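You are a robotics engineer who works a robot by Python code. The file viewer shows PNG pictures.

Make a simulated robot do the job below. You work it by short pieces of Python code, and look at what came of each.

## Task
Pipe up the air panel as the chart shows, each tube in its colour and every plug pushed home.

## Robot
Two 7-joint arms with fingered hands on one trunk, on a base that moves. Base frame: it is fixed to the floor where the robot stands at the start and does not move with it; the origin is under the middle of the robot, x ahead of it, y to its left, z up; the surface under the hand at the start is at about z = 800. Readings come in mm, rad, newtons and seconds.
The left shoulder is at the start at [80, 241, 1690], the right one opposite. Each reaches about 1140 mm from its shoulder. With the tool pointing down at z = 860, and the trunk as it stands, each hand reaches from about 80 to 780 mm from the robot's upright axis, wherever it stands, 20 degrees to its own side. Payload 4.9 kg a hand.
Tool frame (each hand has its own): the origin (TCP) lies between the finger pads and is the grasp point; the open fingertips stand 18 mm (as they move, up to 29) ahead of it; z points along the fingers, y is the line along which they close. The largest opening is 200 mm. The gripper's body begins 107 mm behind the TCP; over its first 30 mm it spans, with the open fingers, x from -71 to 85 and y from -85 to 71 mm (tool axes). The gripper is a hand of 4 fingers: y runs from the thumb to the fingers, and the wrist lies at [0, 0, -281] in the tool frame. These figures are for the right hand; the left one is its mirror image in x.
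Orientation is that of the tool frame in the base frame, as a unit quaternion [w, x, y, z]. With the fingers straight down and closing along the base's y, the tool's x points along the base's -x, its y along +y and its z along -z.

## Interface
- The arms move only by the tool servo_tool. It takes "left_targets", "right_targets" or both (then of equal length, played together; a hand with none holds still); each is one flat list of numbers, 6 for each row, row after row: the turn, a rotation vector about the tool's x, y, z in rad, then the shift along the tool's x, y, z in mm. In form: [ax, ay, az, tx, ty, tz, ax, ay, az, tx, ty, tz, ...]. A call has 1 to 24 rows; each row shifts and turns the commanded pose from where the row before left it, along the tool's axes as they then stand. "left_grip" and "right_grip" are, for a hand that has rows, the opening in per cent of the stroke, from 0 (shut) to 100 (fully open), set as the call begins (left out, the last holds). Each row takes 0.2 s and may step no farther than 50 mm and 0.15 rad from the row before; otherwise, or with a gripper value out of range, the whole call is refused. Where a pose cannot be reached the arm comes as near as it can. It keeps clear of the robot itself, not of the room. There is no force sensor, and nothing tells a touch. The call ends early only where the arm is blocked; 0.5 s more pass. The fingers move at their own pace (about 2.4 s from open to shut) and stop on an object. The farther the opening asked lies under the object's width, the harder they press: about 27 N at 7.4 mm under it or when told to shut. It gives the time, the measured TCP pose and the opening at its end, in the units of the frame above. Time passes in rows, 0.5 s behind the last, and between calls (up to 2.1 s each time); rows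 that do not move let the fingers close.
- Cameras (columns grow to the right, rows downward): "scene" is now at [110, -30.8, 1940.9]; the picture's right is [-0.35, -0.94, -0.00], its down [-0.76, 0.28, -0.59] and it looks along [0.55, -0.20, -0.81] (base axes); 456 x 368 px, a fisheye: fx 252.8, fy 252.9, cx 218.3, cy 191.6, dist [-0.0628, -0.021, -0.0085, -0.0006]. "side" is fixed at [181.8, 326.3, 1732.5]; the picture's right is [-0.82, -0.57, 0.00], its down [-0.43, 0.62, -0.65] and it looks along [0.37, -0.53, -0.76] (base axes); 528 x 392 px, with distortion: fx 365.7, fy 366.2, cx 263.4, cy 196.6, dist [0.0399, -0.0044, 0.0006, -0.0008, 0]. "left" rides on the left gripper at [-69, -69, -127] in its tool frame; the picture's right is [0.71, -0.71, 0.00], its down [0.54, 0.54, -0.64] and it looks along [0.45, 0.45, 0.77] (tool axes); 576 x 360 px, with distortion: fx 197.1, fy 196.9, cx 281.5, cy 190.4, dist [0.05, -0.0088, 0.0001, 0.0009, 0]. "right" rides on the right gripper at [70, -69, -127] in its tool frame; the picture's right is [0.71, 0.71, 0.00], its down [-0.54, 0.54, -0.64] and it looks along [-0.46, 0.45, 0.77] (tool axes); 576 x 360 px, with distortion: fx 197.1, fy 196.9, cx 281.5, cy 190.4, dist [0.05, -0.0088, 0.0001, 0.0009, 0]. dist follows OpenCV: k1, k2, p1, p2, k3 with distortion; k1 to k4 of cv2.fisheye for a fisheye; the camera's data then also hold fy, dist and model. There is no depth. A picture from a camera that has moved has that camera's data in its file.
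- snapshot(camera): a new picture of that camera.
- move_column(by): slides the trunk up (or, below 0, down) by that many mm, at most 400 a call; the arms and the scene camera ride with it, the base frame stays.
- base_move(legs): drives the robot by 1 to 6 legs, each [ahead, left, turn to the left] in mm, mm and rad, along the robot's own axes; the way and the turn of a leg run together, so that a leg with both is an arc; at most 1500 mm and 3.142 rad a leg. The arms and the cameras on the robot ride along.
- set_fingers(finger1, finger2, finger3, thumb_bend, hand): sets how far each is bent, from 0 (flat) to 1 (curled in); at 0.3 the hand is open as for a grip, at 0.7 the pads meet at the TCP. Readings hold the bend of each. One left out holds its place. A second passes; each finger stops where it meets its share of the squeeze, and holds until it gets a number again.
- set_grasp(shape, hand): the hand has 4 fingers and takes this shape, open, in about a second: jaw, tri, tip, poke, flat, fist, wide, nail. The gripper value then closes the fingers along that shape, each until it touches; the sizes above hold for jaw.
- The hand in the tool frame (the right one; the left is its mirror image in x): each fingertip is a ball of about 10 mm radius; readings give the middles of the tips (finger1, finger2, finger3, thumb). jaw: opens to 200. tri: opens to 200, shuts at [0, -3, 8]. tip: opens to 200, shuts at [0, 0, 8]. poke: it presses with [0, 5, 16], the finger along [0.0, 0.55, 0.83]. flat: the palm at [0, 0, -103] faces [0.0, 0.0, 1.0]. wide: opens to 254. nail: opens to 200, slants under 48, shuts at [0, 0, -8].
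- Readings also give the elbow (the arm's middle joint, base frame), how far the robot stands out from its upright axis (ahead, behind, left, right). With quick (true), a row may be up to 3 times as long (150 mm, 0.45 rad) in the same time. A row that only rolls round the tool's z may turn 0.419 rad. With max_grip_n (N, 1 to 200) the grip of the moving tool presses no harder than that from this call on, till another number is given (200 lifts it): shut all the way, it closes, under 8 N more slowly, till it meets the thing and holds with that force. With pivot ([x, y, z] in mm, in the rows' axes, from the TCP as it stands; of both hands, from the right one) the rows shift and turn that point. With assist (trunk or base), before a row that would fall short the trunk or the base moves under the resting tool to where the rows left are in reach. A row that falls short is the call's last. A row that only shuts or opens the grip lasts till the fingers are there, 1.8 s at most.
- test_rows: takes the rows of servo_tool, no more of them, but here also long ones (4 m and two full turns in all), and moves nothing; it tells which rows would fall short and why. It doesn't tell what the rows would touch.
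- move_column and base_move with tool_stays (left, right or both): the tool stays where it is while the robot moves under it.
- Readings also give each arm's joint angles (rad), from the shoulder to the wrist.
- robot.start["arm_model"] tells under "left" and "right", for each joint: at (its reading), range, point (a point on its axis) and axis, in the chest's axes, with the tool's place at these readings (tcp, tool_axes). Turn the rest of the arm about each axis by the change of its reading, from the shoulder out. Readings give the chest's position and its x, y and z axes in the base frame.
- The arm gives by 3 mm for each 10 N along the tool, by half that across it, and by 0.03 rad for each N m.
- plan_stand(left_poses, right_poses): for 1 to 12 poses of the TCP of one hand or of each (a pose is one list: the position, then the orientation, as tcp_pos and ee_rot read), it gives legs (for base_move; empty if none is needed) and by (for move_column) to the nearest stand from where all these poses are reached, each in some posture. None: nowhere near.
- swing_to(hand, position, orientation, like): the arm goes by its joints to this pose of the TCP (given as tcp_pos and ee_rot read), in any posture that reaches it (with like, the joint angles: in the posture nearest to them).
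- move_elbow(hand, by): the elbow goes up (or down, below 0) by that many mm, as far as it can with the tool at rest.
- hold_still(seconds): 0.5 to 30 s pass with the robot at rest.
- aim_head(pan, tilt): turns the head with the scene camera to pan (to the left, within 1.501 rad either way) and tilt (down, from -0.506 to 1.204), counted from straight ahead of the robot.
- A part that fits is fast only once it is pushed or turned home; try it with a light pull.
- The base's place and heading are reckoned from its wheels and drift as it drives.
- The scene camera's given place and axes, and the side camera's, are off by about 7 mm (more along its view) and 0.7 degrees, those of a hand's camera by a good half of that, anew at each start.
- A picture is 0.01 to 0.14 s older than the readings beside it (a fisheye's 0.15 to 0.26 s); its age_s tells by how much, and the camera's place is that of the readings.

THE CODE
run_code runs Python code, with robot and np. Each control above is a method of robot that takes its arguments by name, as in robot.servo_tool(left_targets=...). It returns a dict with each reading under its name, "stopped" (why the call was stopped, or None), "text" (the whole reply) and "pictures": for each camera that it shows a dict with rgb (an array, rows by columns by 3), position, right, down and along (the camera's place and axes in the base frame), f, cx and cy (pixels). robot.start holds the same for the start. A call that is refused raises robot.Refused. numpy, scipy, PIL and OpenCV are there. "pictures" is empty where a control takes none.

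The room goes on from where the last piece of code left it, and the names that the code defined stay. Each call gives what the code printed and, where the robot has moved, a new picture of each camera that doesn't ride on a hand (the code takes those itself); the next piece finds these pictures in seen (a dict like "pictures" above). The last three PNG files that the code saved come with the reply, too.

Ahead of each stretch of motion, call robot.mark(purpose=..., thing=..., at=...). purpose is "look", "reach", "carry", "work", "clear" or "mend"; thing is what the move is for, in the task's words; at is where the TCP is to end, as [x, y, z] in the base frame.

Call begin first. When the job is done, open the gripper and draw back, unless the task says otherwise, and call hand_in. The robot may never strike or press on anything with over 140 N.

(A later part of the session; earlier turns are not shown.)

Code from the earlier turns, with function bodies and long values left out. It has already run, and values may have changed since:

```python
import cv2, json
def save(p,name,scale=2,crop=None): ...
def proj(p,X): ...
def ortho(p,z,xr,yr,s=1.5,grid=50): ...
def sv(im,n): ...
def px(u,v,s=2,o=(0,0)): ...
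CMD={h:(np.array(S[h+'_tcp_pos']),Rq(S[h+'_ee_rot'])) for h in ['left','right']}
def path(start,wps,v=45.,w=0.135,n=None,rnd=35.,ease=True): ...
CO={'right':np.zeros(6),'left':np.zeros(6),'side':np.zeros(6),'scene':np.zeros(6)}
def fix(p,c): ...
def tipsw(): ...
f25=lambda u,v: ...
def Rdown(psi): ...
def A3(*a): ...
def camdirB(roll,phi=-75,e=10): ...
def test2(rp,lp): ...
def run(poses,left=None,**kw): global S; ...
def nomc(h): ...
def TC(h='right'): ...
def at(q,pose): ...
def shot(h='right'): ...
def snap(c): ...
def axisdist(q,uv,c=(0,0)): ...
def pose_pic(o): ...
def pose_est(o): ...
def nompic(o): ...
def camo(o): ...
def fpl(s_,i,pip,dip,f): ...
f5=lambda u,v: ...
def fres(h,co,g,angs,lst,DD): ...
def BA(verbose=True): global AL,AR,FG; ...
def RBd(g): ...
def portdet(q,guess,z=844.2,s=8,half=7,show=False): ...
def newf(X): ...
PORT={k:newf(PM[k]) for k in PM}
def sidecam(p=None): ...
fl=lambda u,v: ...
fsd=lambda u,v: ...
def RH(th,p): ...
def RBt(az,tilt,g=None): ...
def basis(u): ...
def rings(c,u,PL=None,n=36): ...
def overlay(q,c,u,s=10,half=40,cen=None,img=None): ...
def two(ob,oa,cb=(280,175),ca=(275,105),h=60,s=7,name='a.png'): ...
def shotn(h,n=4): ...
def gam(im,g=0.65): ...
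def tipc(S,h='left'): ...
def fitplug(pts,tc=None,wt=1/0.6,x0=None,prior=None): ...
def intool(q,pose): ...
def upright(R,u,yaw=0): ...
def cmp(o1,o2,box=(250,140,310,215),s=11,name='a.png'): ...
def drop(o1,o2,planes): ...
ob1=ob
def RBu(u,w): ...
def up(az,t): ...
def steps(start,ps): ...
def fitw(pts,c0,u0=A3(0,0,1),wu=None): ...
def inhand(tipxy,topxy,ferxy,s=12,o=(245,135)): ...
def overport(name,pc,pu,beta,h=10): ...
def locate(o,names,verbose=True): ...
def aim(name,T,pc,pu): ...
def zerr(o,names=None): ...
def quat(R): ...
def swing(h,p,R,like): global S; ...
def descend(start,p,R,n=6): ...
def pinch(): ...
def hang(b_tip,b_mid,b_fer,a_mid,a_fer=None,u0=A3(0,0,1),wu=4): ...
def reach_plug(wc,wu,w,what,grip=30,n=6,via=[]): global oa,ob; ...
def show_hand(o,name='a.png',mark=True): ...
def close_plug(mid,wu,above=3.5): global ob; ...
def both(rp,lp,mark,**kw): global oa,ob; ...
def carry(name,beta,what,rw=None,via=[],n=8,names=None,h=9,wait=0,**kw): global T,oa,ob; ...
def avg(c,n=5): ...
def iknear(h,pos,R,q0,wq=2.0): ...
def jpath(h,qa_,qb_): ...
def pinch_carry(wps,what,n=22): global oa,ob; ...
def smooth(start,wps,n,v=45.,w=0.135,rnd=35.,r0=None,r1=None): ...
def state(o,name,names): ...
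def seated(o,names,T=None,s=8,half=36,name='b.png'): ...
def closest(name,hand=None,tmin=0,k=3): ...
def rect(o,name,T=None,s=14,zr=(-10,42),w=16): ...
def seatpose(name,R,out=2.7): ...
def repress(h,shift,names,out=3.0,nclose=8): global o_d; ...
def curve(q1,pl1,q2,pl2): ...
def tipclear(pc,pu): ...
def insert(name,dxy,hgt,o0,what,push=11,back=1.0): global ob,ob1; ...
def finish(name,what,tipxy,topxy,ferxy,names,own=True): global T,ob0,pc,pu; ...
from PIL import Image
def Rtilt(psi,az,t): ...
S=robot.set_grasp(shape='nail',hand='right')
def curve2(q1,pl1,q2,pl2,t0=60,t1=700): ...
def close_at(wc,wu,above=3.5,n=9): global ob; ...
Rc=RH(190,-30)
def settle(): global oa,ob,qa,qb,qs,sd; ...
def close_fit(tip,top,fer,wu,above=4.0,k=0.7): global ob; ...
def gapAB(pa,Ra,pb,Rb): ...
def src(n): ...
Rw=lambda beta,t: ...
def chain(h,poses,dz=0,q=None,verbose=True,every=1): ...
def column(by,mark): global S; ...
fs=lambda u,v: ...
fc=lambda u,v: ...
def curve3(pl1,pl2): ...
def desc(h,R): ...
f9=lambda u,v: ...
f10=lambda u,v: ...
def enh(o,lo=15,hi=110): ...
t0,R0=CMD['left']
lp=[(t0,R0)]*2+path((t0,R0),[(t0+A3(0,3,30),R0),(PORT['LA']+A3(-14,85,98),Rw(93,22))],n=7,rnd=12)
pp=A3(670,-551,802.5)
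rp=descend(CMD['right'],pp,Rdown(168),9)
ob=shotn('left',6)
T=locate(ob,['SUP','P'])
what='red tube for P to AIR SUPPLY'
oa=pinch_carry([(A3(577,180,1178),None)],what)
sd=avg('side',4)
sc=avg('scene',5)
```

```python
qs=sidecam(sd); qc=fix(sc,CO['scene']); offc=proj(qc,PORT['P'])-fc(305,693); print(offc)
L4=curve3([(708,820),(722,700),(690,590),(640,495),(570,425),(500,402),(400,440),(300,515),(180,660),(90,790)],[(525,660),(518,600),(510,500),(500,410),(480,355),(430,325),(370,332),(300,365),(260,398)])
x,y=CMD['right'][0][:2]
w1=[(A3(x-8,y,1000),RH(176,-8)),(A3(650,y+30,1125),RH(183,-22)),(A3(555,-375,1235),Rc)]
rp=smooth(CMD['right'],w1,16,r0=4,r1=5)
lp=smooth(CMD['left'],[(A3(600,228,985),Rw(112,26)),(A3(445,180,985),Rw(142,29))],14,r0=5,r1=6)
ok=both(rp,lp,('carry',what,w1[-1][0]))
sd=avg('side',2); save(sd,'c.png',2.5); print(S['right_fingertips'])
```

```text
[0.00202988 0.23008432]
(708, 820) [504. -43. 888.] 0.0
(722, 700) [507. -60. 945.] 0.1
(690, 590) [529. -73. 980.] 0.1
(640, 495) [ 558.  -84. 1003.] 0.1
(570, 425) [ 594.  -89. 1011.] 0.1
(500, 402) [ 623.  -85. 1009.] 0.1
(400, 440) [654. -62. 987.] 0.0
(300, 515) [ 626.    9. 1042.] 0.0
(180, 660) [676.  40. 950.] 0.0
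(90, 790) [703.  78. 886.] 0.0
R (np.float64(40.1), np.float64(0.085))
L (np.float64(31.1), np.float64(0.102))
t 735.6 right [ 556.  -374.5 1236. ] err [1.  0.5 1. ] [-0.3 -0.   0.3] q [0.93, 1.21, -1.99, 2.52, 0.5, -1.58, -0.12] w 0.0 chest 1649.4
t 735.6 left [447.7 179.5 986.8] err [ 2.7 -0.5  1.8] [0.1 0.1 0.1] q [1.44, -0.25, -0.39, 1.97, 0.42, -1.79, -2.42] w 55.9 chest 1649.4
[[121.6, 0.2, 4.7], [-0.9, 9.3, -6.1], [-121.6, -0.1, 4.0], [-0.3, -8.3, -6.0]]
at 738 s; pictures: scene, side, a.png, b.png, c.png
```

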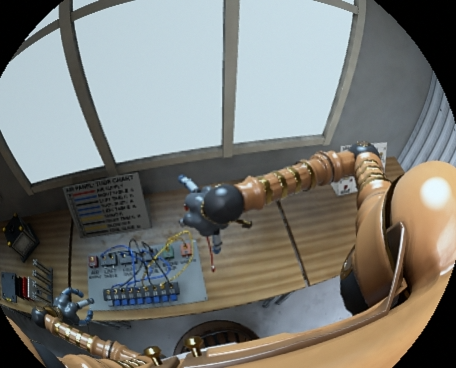

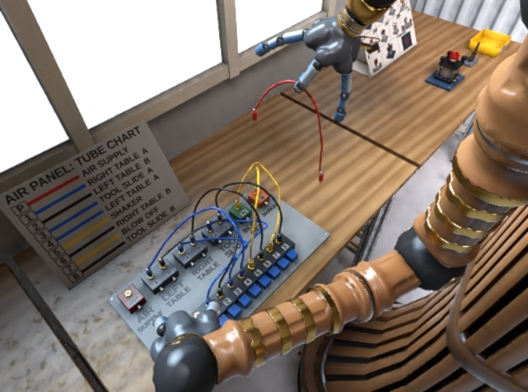

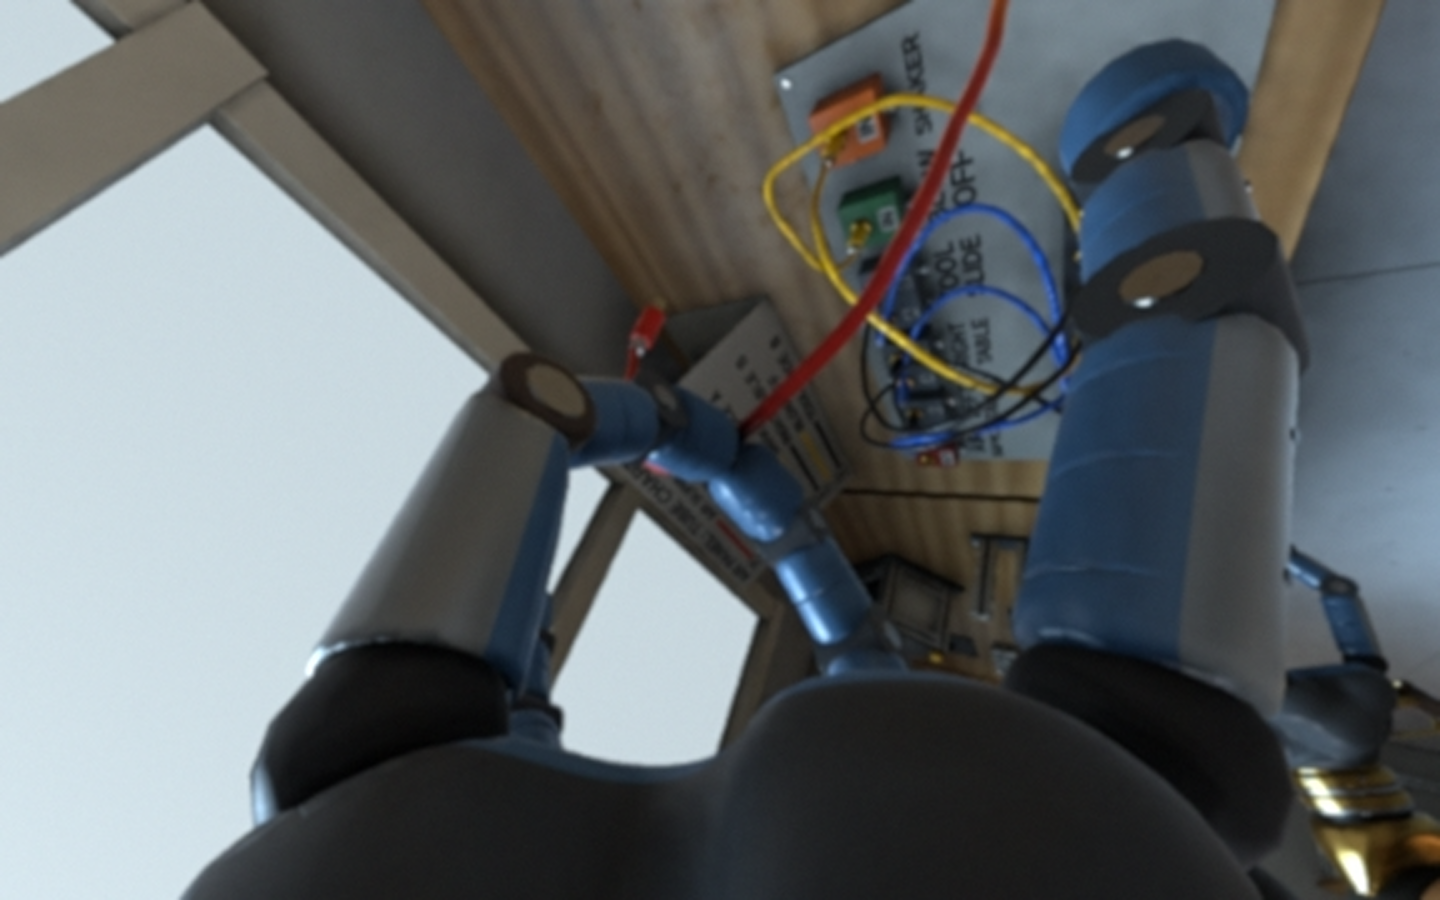

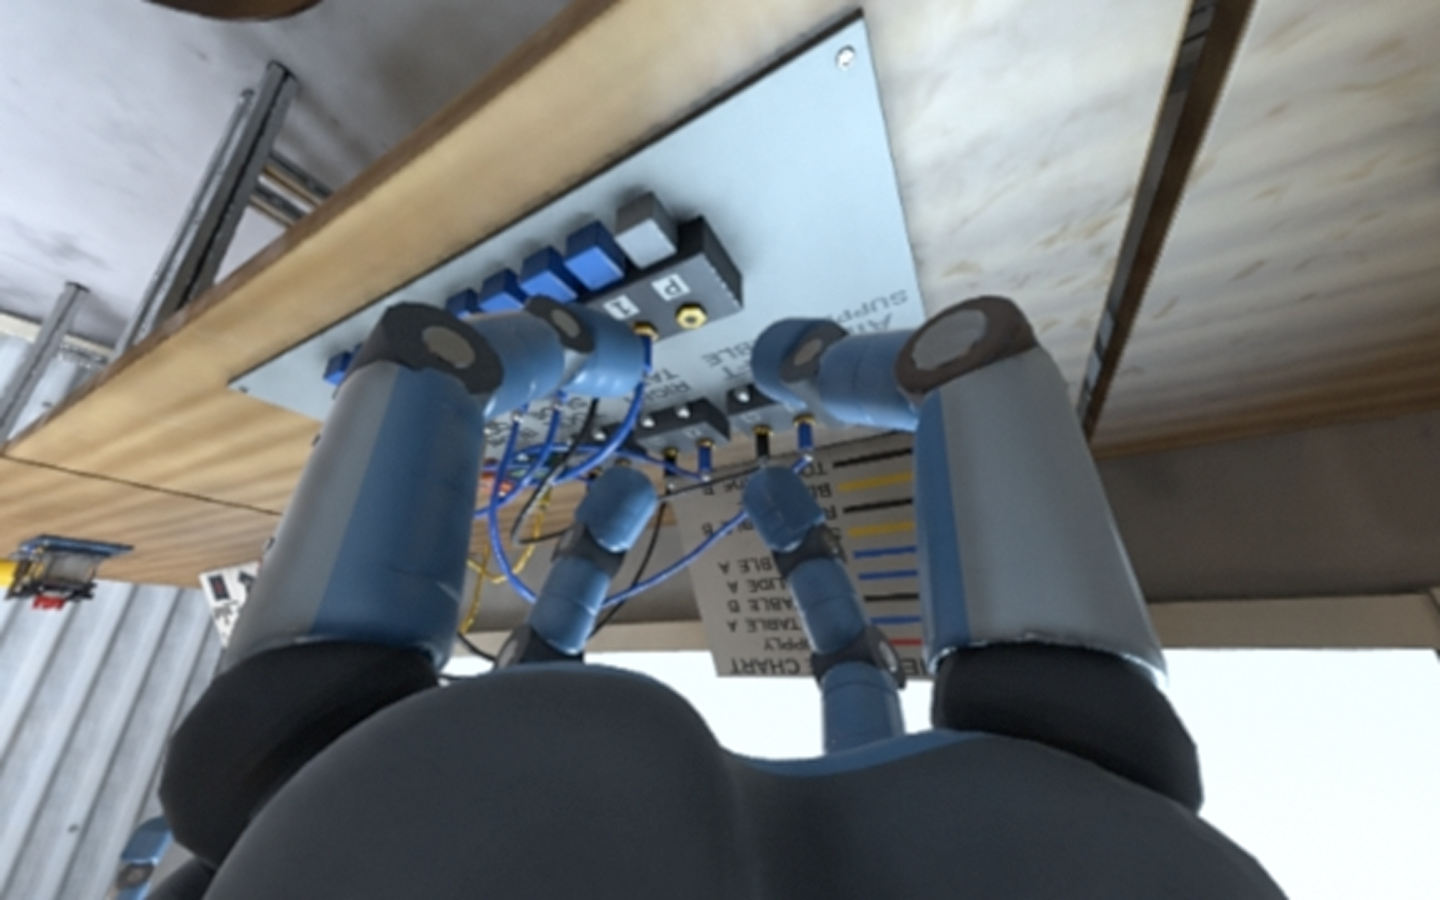

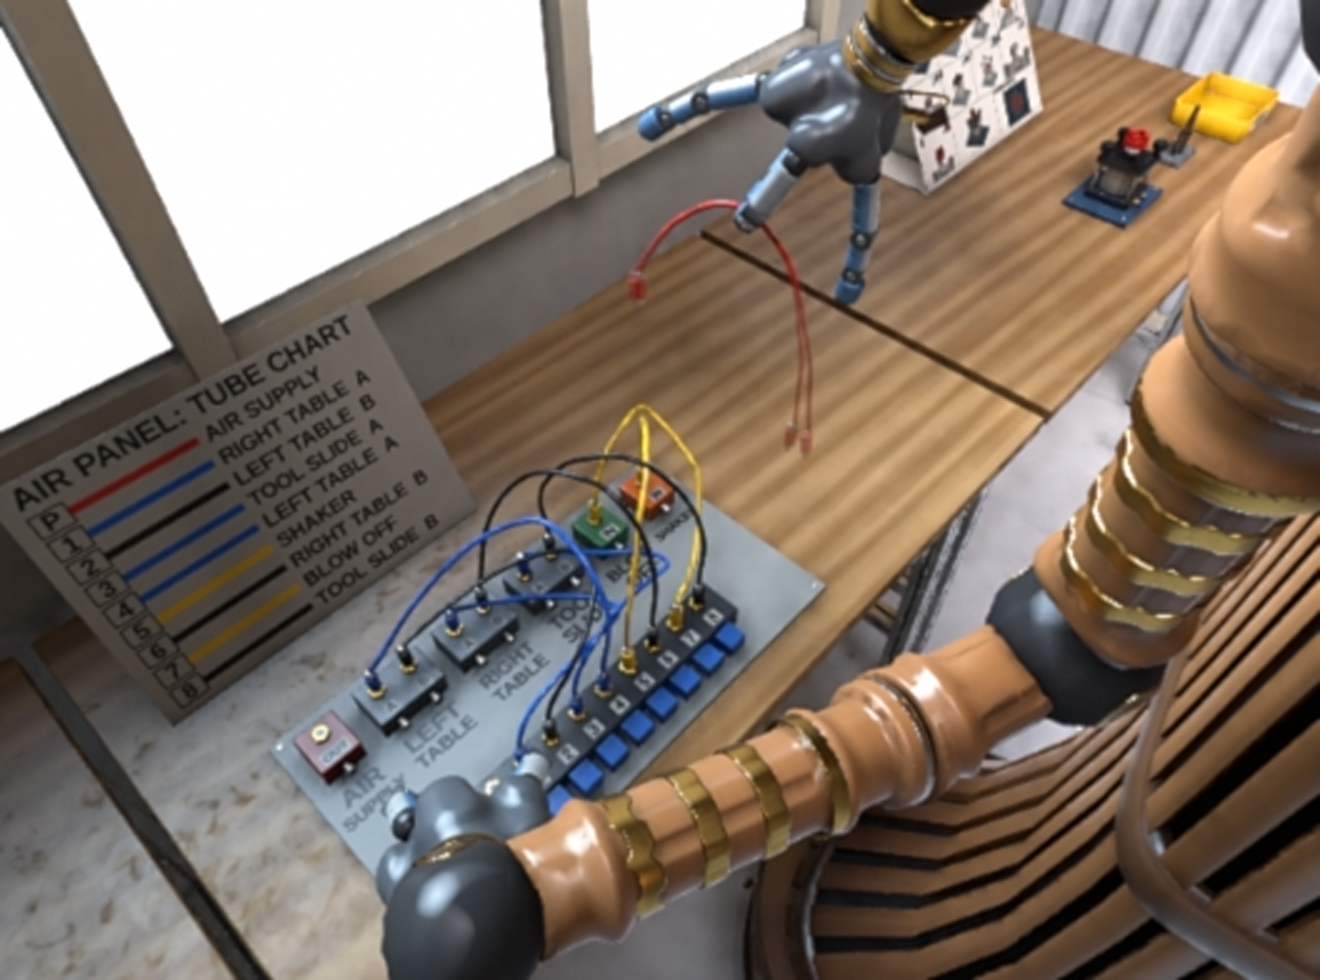

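```python
w2=[(A3(522,-255,1270),Rc),(A3(518,-110,1280),RH(195,-29)),(A3(535,50,1258),RH(210,-25)),(A3(577,180,1178),RH(225,-20))]
rp=smooth(CMD['right'],w2,24,r0=4,r1=11)
for p,R in rp[11::3]: gapAB(p,R,*CMD['left'])
ok=both(rp,None,('carry',what,w2[-1][0]))
if ok: settle()
```

```text
f1 s129 229; f1m s182 279; f3 s174 320; f3m s217 327; tcp s161 264; k2 s225 248; kt s183 338
f1 s126 151; f1m s178 200; f3 s177 260; f3m s218 261; tcp s161 190; k2 s225 176; kt s180 262
f1 s101 101; f1m s153 137; f3 s157 227; f3m s196 235; tcp s138 139; k2 s202 141; kt s155 206
f1 s88 79; f1m s139 111; f3 s146 220; f3m s185 228; tcp s126 126; k2 s191 132; kt s143 186
f1 s86 76; f1m s137 107; f3 s144 219; f3m s184 226; tcp s124 125; k2 s189 130; kt s141 184
R (np.float64(36.0), np.float64(0.06))
t 746.7 right [ 575.7  179.6 1177.6] err [-1.3 -0.4 -0.4] [-0.1 -0.2 -0.1] q [-0.4, 1.23, -1.57, 1.25, 0.96, -1.25, -0.62] w 0.0 chest 1648.6
frames 8
at 752 s; pictures: scene, side, a.png, b.png, c.png
```

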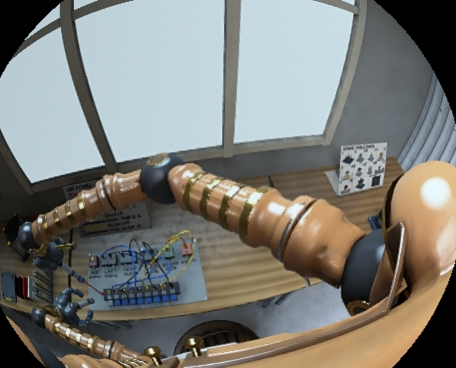

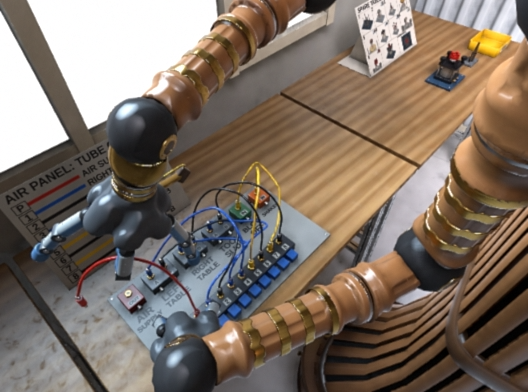

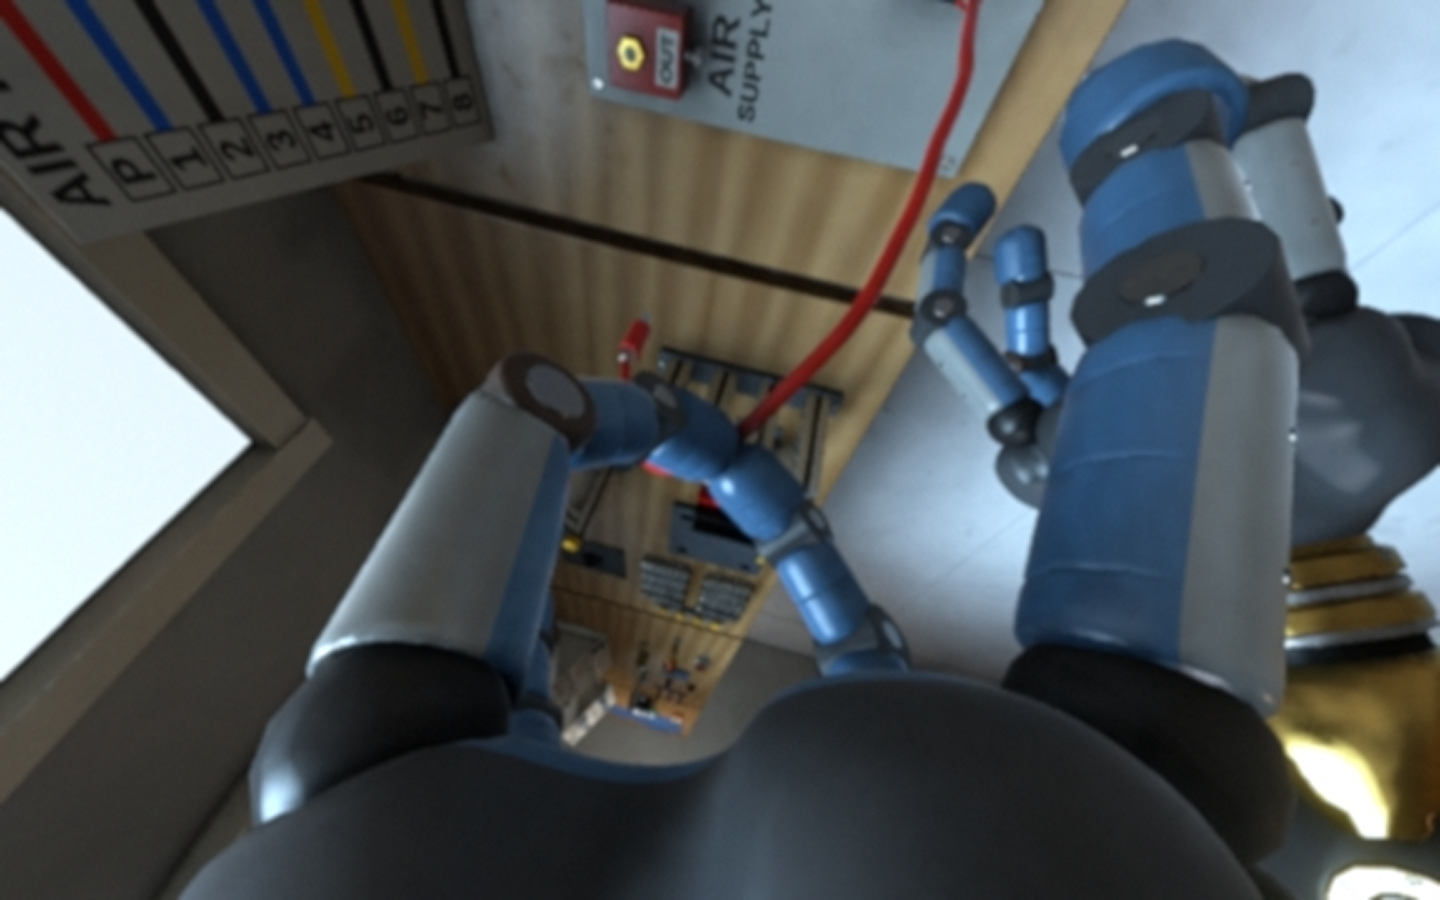

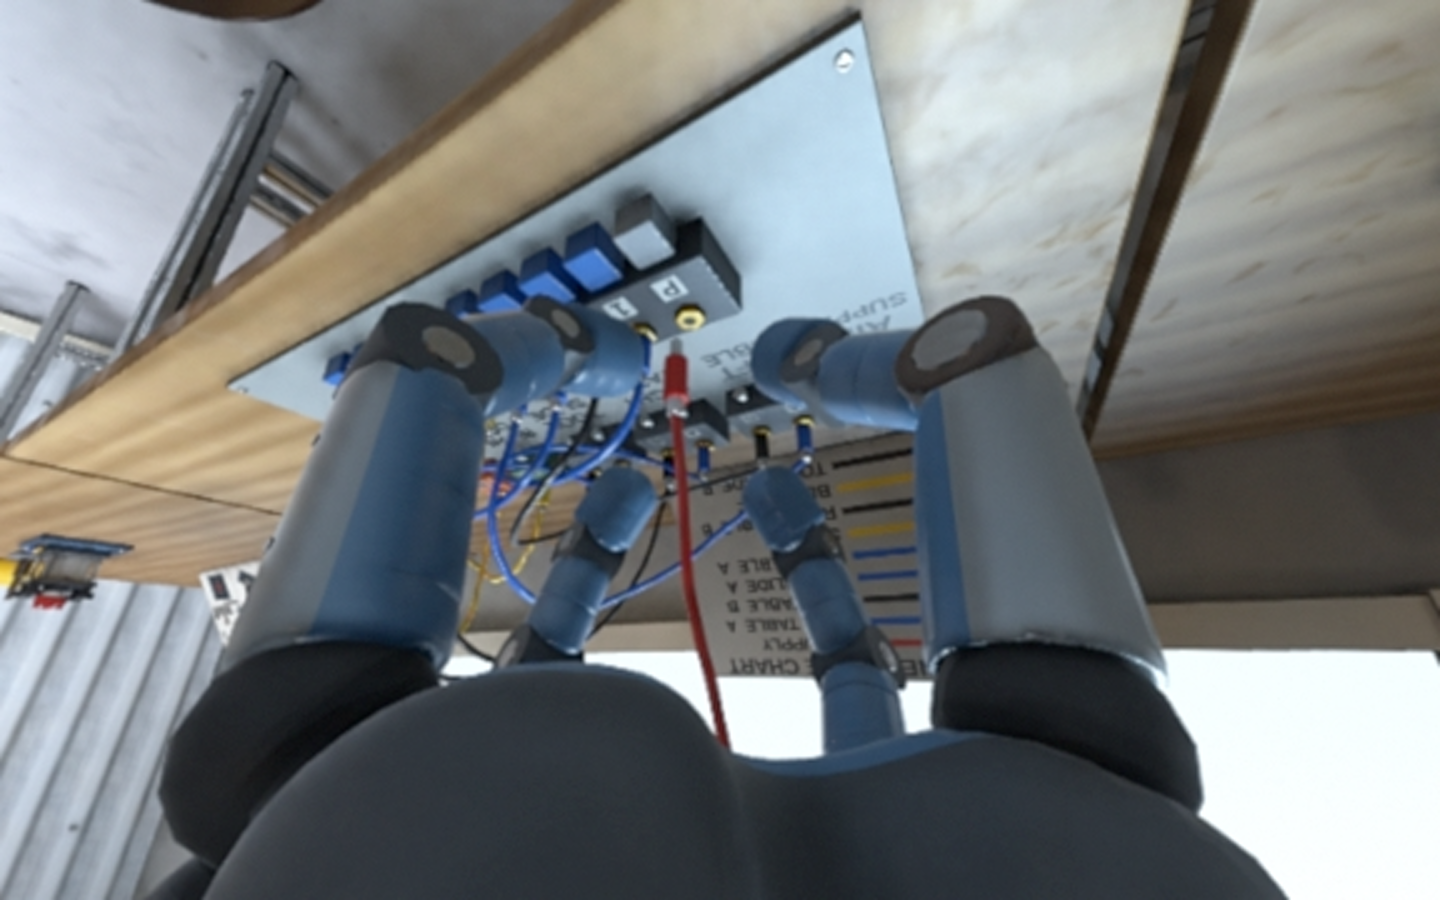

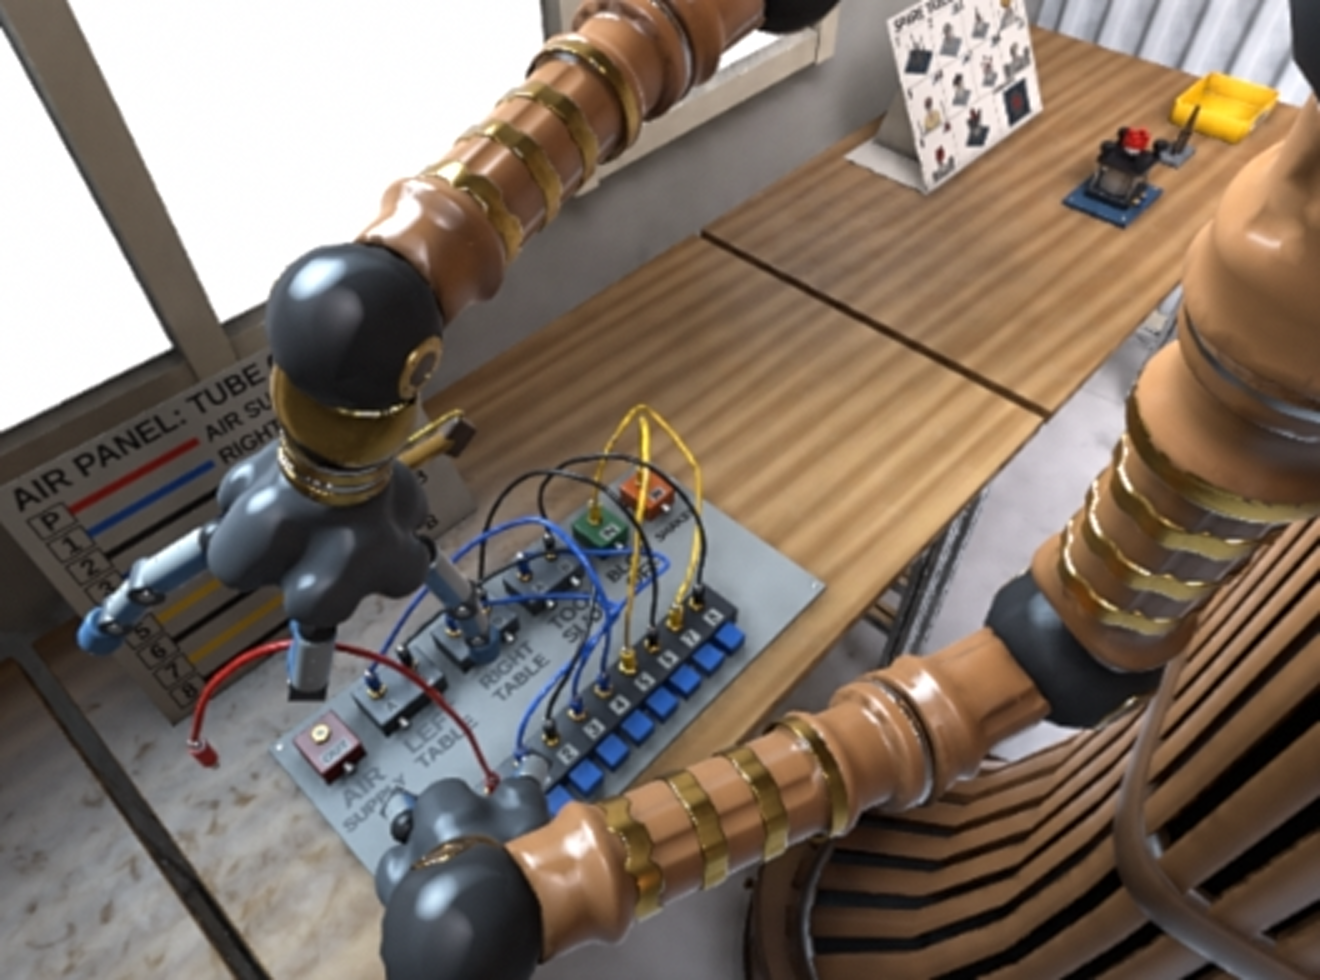

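```python
fr=[]
for i in range(4):
    ob=shot('left'); fr.append(cv2.resize(gam(ob['p']['rgb'][120:180,255:290]),None,fx=9,fy=9,interpolation=cv2.INTER_CUBIC))
sv(np.hstack(fr),'a.png'); qb=camo(ob)
sd=avg('side',3); qs=sidecam(sd); save(sd,'b.png',10,crop=(175,285,225,330))
wc,wu=fitw([(qb,-22.9,f25(676,343),.6),(qb,13,f25(677,398),.6),(qb,22,f25(678,412),.5),(qs,22,f25(492,779),.7)],A3(503,118,912),wu=20)
print(wc-CMD['right'][0])
```

```text
c [502.4 122.4 907.6] u [0.001 0.046 0.999] tilt 2.6 az 89.0 res [ 0.2 -0.3  0.1 -0.2 -0.5  0.3 -0.7 -0.1  0.   0.9]
[ -74.61786761  -57.63351882 -270.43664585]
at 752 s; pictures: a.png, b.png
```

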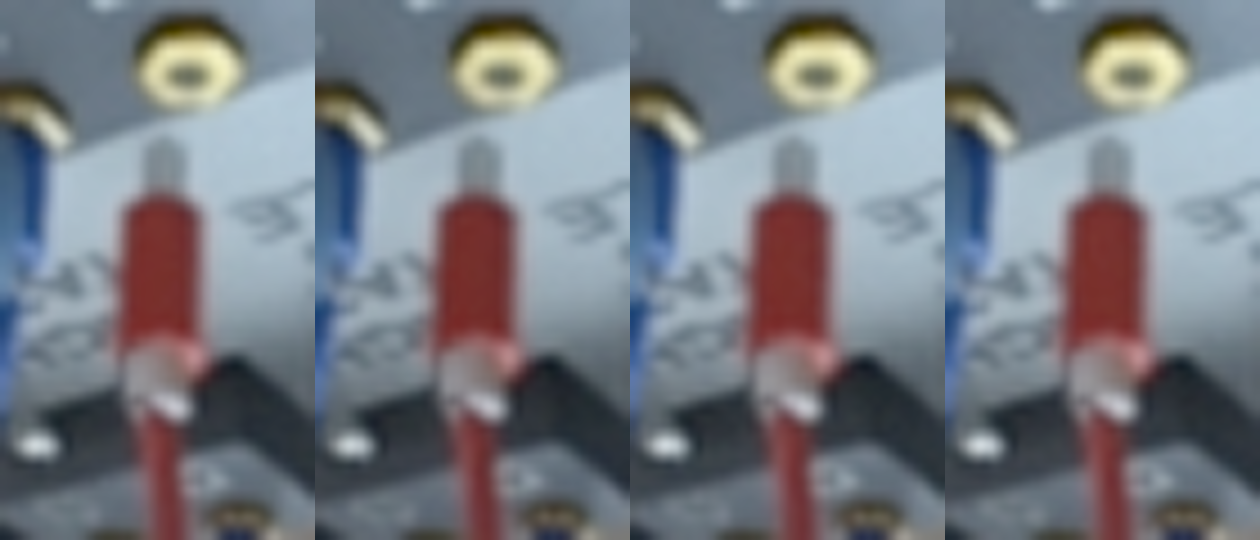

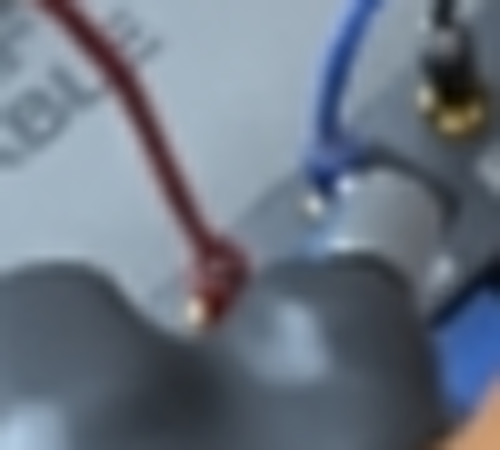

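```python
f9=lambda u,v:px(u,v,9,(255,120))
wc,wu=fitw([(qb,-22.9,f9(164,152),.5),(qb,13,f9(161,358),.6),(qb,22,f9(160,405),.5),(qs,22,px(218,260,10,(175,285)),.6)],A3(503,120,910),wu=20)
w=up(163,28); Rg=RBu(wu,w); gapAB(*CMD['right'],wc+4*wu-8*Rg[:,2],Rg)
ok=reach_plug(wc,wu,w,'near plug of the red tube',grip=28,n=7)
```

```text
c [505.5 123.2 906.3] u [-0.001 -0.004  1.   ] tilt 0.3 az -107.0 res [ 0.1  0.1 -0.5 -0.8 -0.7  0.4 -2.   0.1 -0.  -0.1]
f1 s189 59; f1m s240 82; f3 s212 246; f3m s258 221; tcp s210 139; k2 s275 114; kt s233 177
in-hand tilt 28.0
(np.float64(22.8), np.float64(0.08))
every row is in reach
left fingertips at the last pose, as now bent (base frame): [[478.0, 105.0, 899.0], [522.0, 91.0, 924.0], [539.0, 142.0, 924.0], [494.0, 155.0, 899.0]]
t 754.0 left [504. 125. 919.] err [2.1 0.7 1.7] [ 0.2 -0.3  0.2] q [1.46, -0.42, -0.52, 1.9, 0.27, -1.39, -2.12] w 55.8 chest 1649.9
at 754 s; pictures: scene, side, a.png
```

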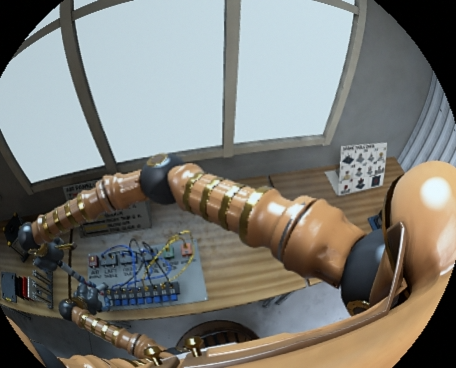

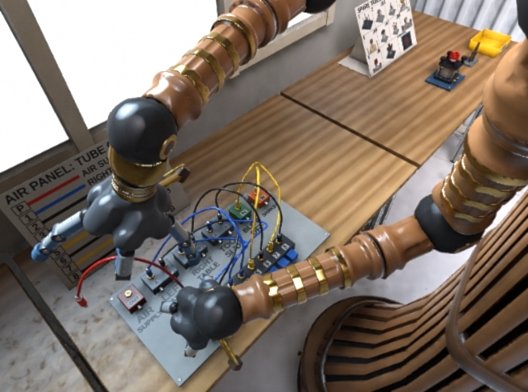

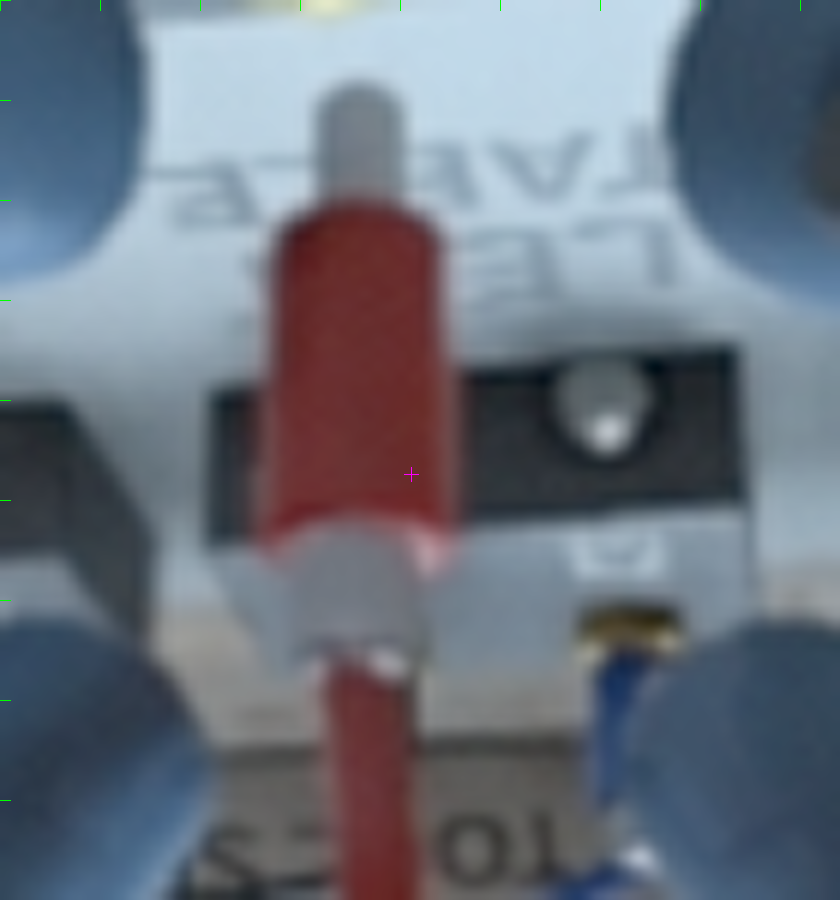

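```python
close_fit((360,107),(356,552),(358,666),wu,4.0,0.4)
```

```text
size [-8.  -3.   8.5] plane [-5.3  0.1 14.9] shift [-5.1  0.2  0.8]
t 756.5 left [501.4 120.7 915.9] err [ 3.2 -0.8  0.9] [ 0.2 -0.3  0.2] q [1.45, -0.43, -0.51, 1.9, 0.27, -1.38, -2.12] w 12.4 chest 1649.9
[[-13.0, 0.7, 6.7], [-0.1, 10.9, 6.9], [14.0, -1.0, 7.6], [0.0, -16.7, 6.9]]
at 758 s; pictures: scene, side, a.png
```

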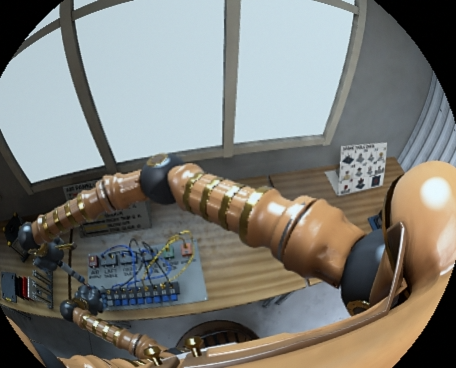

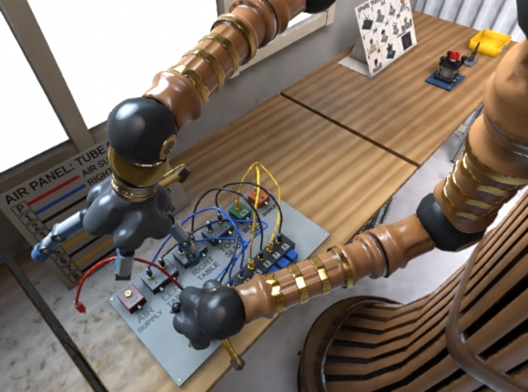

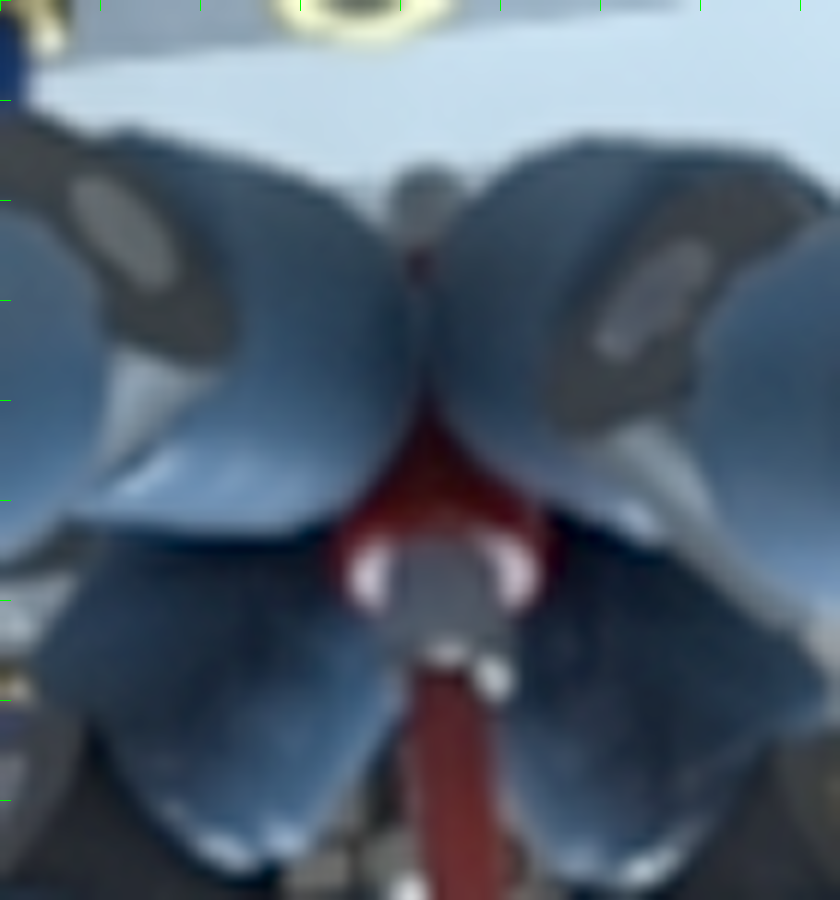

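```python
pc,pu=inhand((429,206),(443,577),(447,683)); tipclear(pc,pu)
ti,Ri=overport('P',pc,pu,171,8); ti=ti-A3(2.2,0,0)
lp=path(CMD['left'],[(ti+A3(-8,4,14),Ri),(ti,Ri)],n=11,rnd=10)
pa,Ra=A3(603,85,1110),RH(228,-18)
rp=smooth(CMD['right'],[(A3(585,140,1135),RH(226,-19)),(pa,Ra)],11)
for i in (2,4,6,8,10):
    fer=lp[i][0]+lp[i][1]@(pc+22*pu); print(lp[i][0].round(0),'chord',np.linalg.norm(rp[i][0]-fer).round(0),end=' '); gapAB(*rp[i],*lp[i])
ok=both(rp,lp,('carry','red tube plug to port P',ti))
if ok:
    print(S['left_fingertips']); ob=shotn('left',6); show_hand(ob,'c.png',mark=False); T=locate(ob,['P'])
```

```text
c [-0.3 -3.2  9.8] u [ 0.216  0.171 -0.961] tilt 16.0 tip [-5.5 -7.2 32.8] res [ 0.1  0.1  0.1  0.   0.1 -0.1 -0.4  0.4] sd [0.32 0.33 0.64 0.01 0.01]
tips above body end [13.9 18.2 18.5 13.5] radius [13.6 13.4 13.6 13.8] gap to nut [4.5 8.8 9.2 4.3]
[504. 118. 911.] chord 261.0 f1 s192 46; f1m s245 66; f3 s218 235; f3m s265 207; tcp s215 126; k2 s278 99; kt s242 161
[509. 115. 908.] chord 237.0 f1 s175 35; f1m s229 59; f3 s203 215; f3m s251 187; tcp s199 109; k2 s260 79; kt s230 147
[513. 112. 905.] chord 220.0 f1 s161 45; f1m s216 70; f3 s190 197; f3m s239 170; tcp s186 98; k2 s245 64; kt s219 144
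[519. 109. 899.] chord 218.0 f1 s162 56; f1m s218 75; f3 s193 184; f3m s242 157; tcp s188 93; k2 s245 52; kt s224 139
[526. 105. 888.] chord 224.0 f1 s172 61; f1m s228 73; f3 s203 180; f3m s252 153; tcp s198 90; k2 s256 49; kt s234 135
R (np.float64(21.6), np.float64(0.013))
L (np.float64(8.3), np.float64(0.032))
t 762.6 right [ 601.5   84.9 1109.9] err [-1.5 -0.1 -0.1] [-0.3  0.1  0.1] q [-0.19, 1.16, -1.67, 1.38, 0.94, -1.19, -0.72] w 0.0 chest 1649.5
t 762.6 left [530.3 106.4 888.7] err [4.7 1.2 0.5] [ 0.1 -0.1  0.2] q [1.5, -0.41, -0.74, 1.81, -0.06, -1.31, -1.75] w 12.3 chest 1649.5
[[-12.0, 0.0, 8.2], [-0.1, 10.9, 6.9], [14.1, 0.7, 7.1], [0.0, -16.7, 6.9]]
P [ 1.8 -0.4] 128; 
corr [-0.79  0.23 -0.74  0.02  0.07  0.  ] true-cmd [ 2.78  0.36 -0.47] res [ 0.  -0.4]
at 763 s; pictures: scene, side, a.png, b.png, c.png
```

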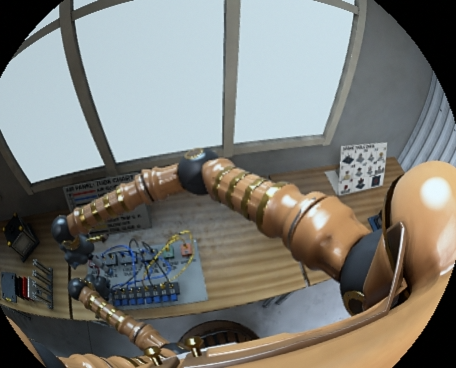

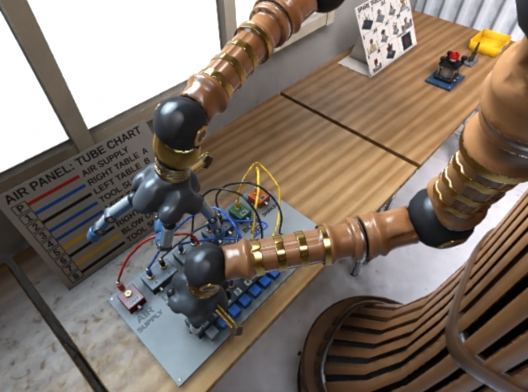

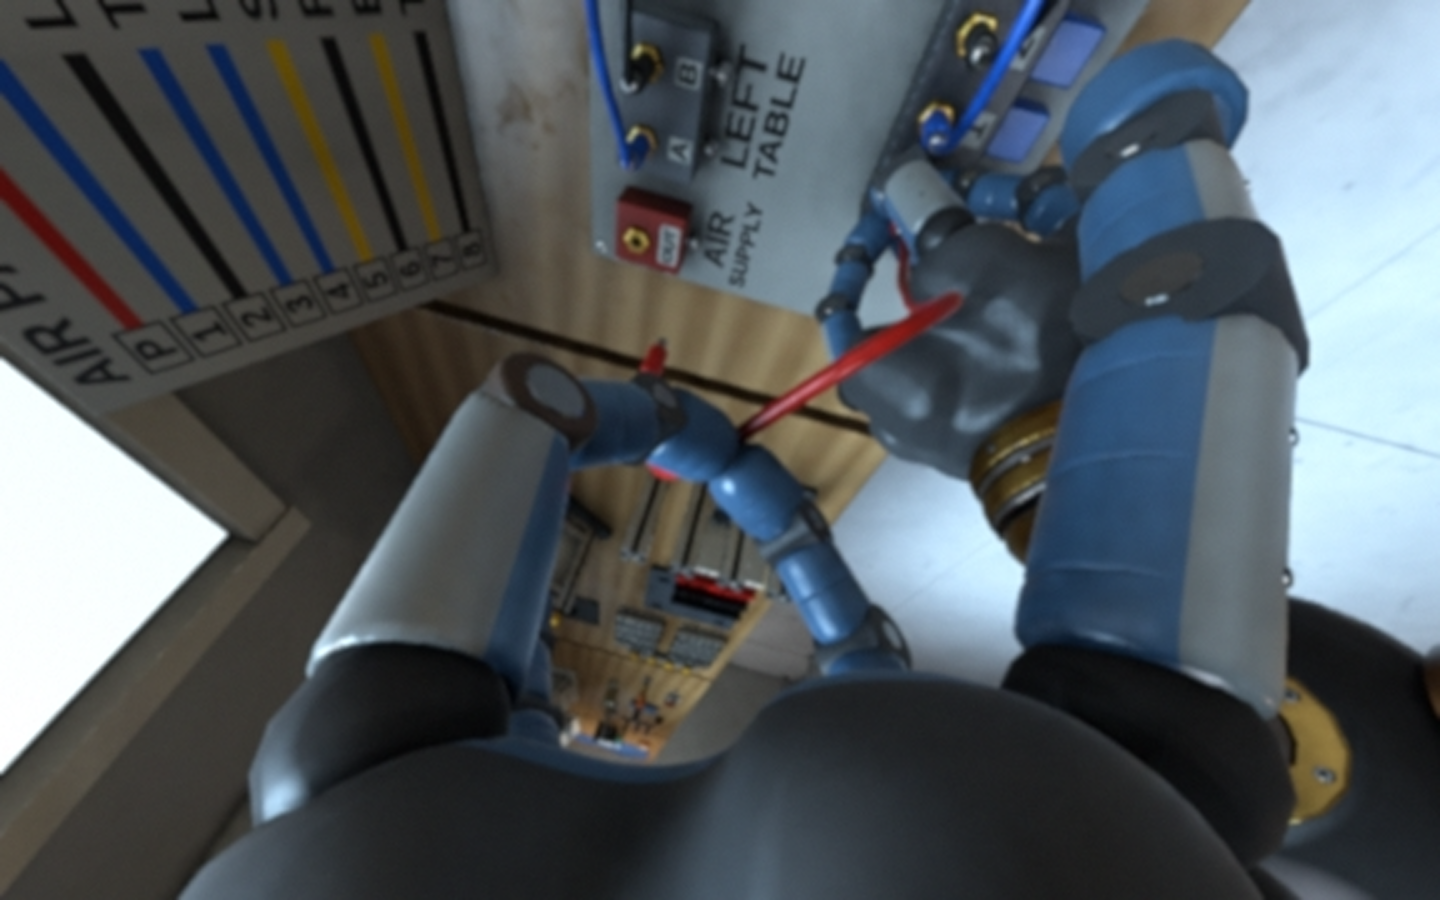

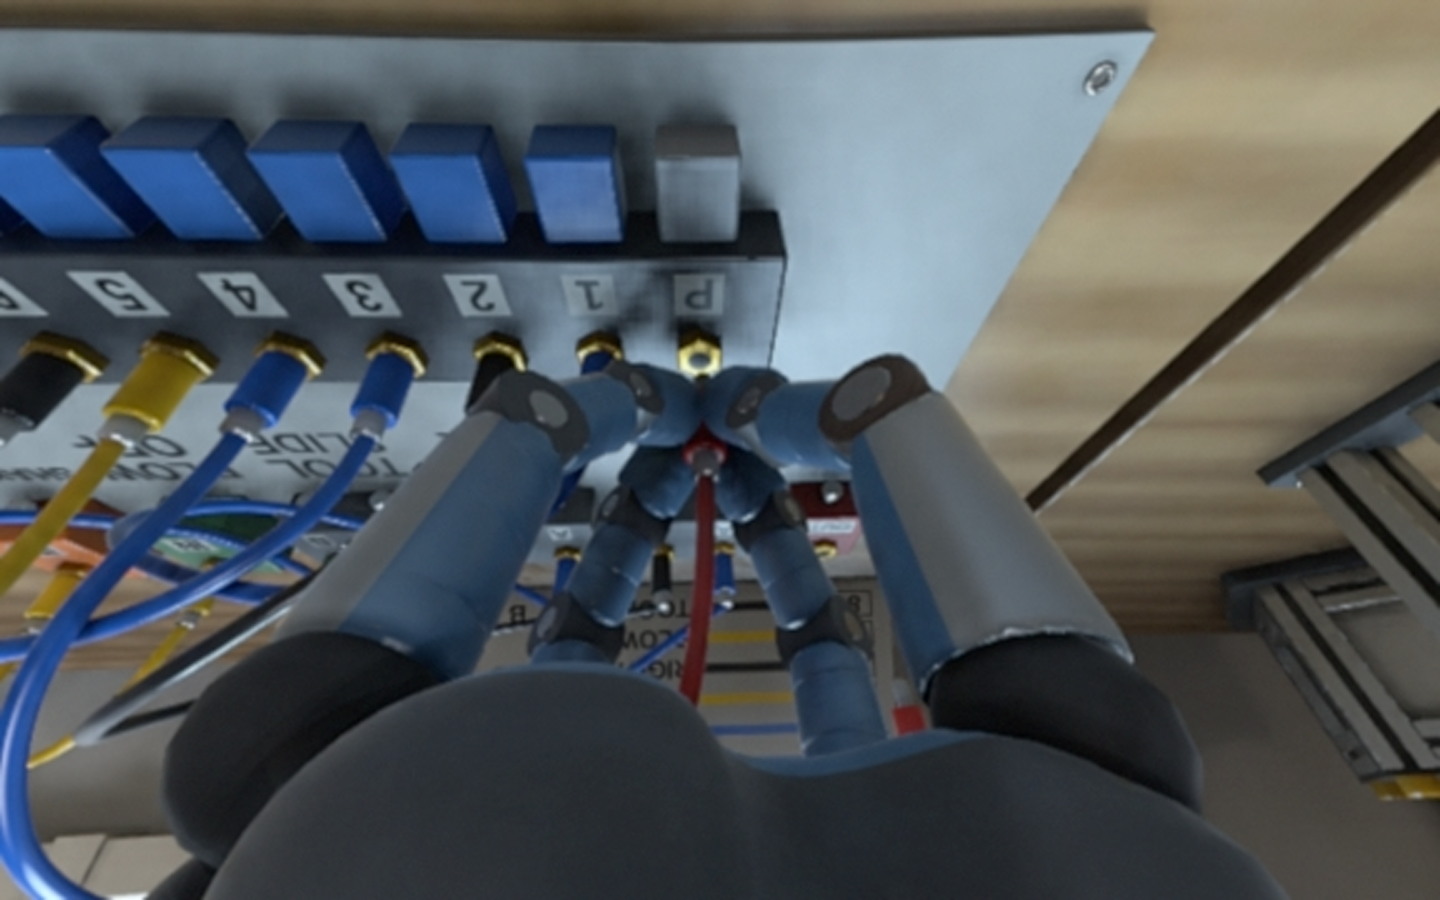

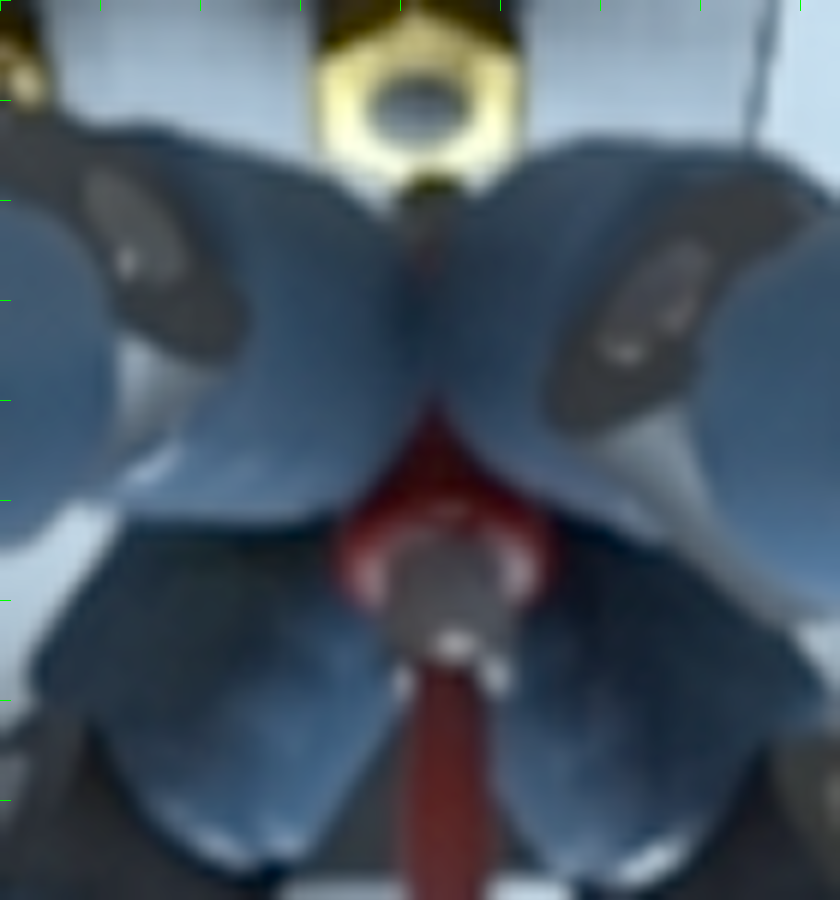

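```python
T=locate(ob,['P','SUP']); pc,pu=inhand((436,215),(445,572),(450,678)); dxy,hgt=aim('P',T,pc,pu); ob0=ob
ok=insert('P',dxy+A3(-0.3,0,0),hgt,ob0,'red tube plug into port P')
if not ok: ob=shotn('left',4)
Image.fromarray(np.hstack([cv2.resize(gam(o['p']['rgb'][135:210,250:310]),None,fx=9,fy=9,interpolation=cv2.INTER_CUBIC) for o in (ob0,ob1,ob)])).save('a.png')
T2=locate(ob,['SUP']); print('body end above port',((T2[0]+T2[1]@pc-PORT['P'])-[0,0,13]).round(1))
save(dict(rgb=gam(ob['p']['rgb'],.8)),'b.png',2.5); sd=avg('side',2); save(sd,'c.png',2.5)
```

```text
P [ 1.8 -0.4] 128; SUP [2.5 0.5] 18; 
corr [-0.72  0.12 -0.8   0.01  0.05 -0.29] true-cmd [ 2.85  0.25 -0.53] res [ 0.3 -0.5 -0.4  0.1]
c [ 0.2 -3.1 10.2] u [ 0.188  0.154 -0.97 ] tilt 14.1 tip [-4.3 -6.8 33.5] res [-0.  -0.1  0.1 -0.   0.3  0.2 -0.4  0.4] sd [0.33 0.33 0.66 0.01 0.01]
tip off [ 2.   0.7 10.2] axis [-0.035 -0.007  0.999] body end above port 20.1
t 764.3 left [526.5 104.1 877. ] err [ 3.  -0.4  2.9] [ 0.1 -0.2  0.3] q [1.49, -0.4, -0.73, 1.78, -0.06, -1.28, -1.75] w 12.3 chest 1649.6
entry lag [-0.6  0.5  2.6]
t 766.1 left [526.7 104.4 868.5] err [ 3.2 -0.1  1.4] [ 0.1 -0.1  0.1] q [1.5, -0.4, -0.74, 1.76, -0.06, -1.27, -1.75] w 12.5 chest 1649.1
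rest lag [-0.5 -0.1  0.8] [[-11.5, 0.5, 6.9], [-0.1, 10.9, 6.9], [15.0, 0.0, 7.1], [0.0, -16.7, 6.9]]
SUP [ 1.9 -1.9] 25; 
corr [-0.29  1.32 -0.31  0.03  0.14  0.57] true-cmd [2.82 1.39 0.79] res [ 0.7 -0.3]
body end above port [-0.9  1.   0.3]
at 766 s; pictures: scene, side, a.png, b.png, c.png
```

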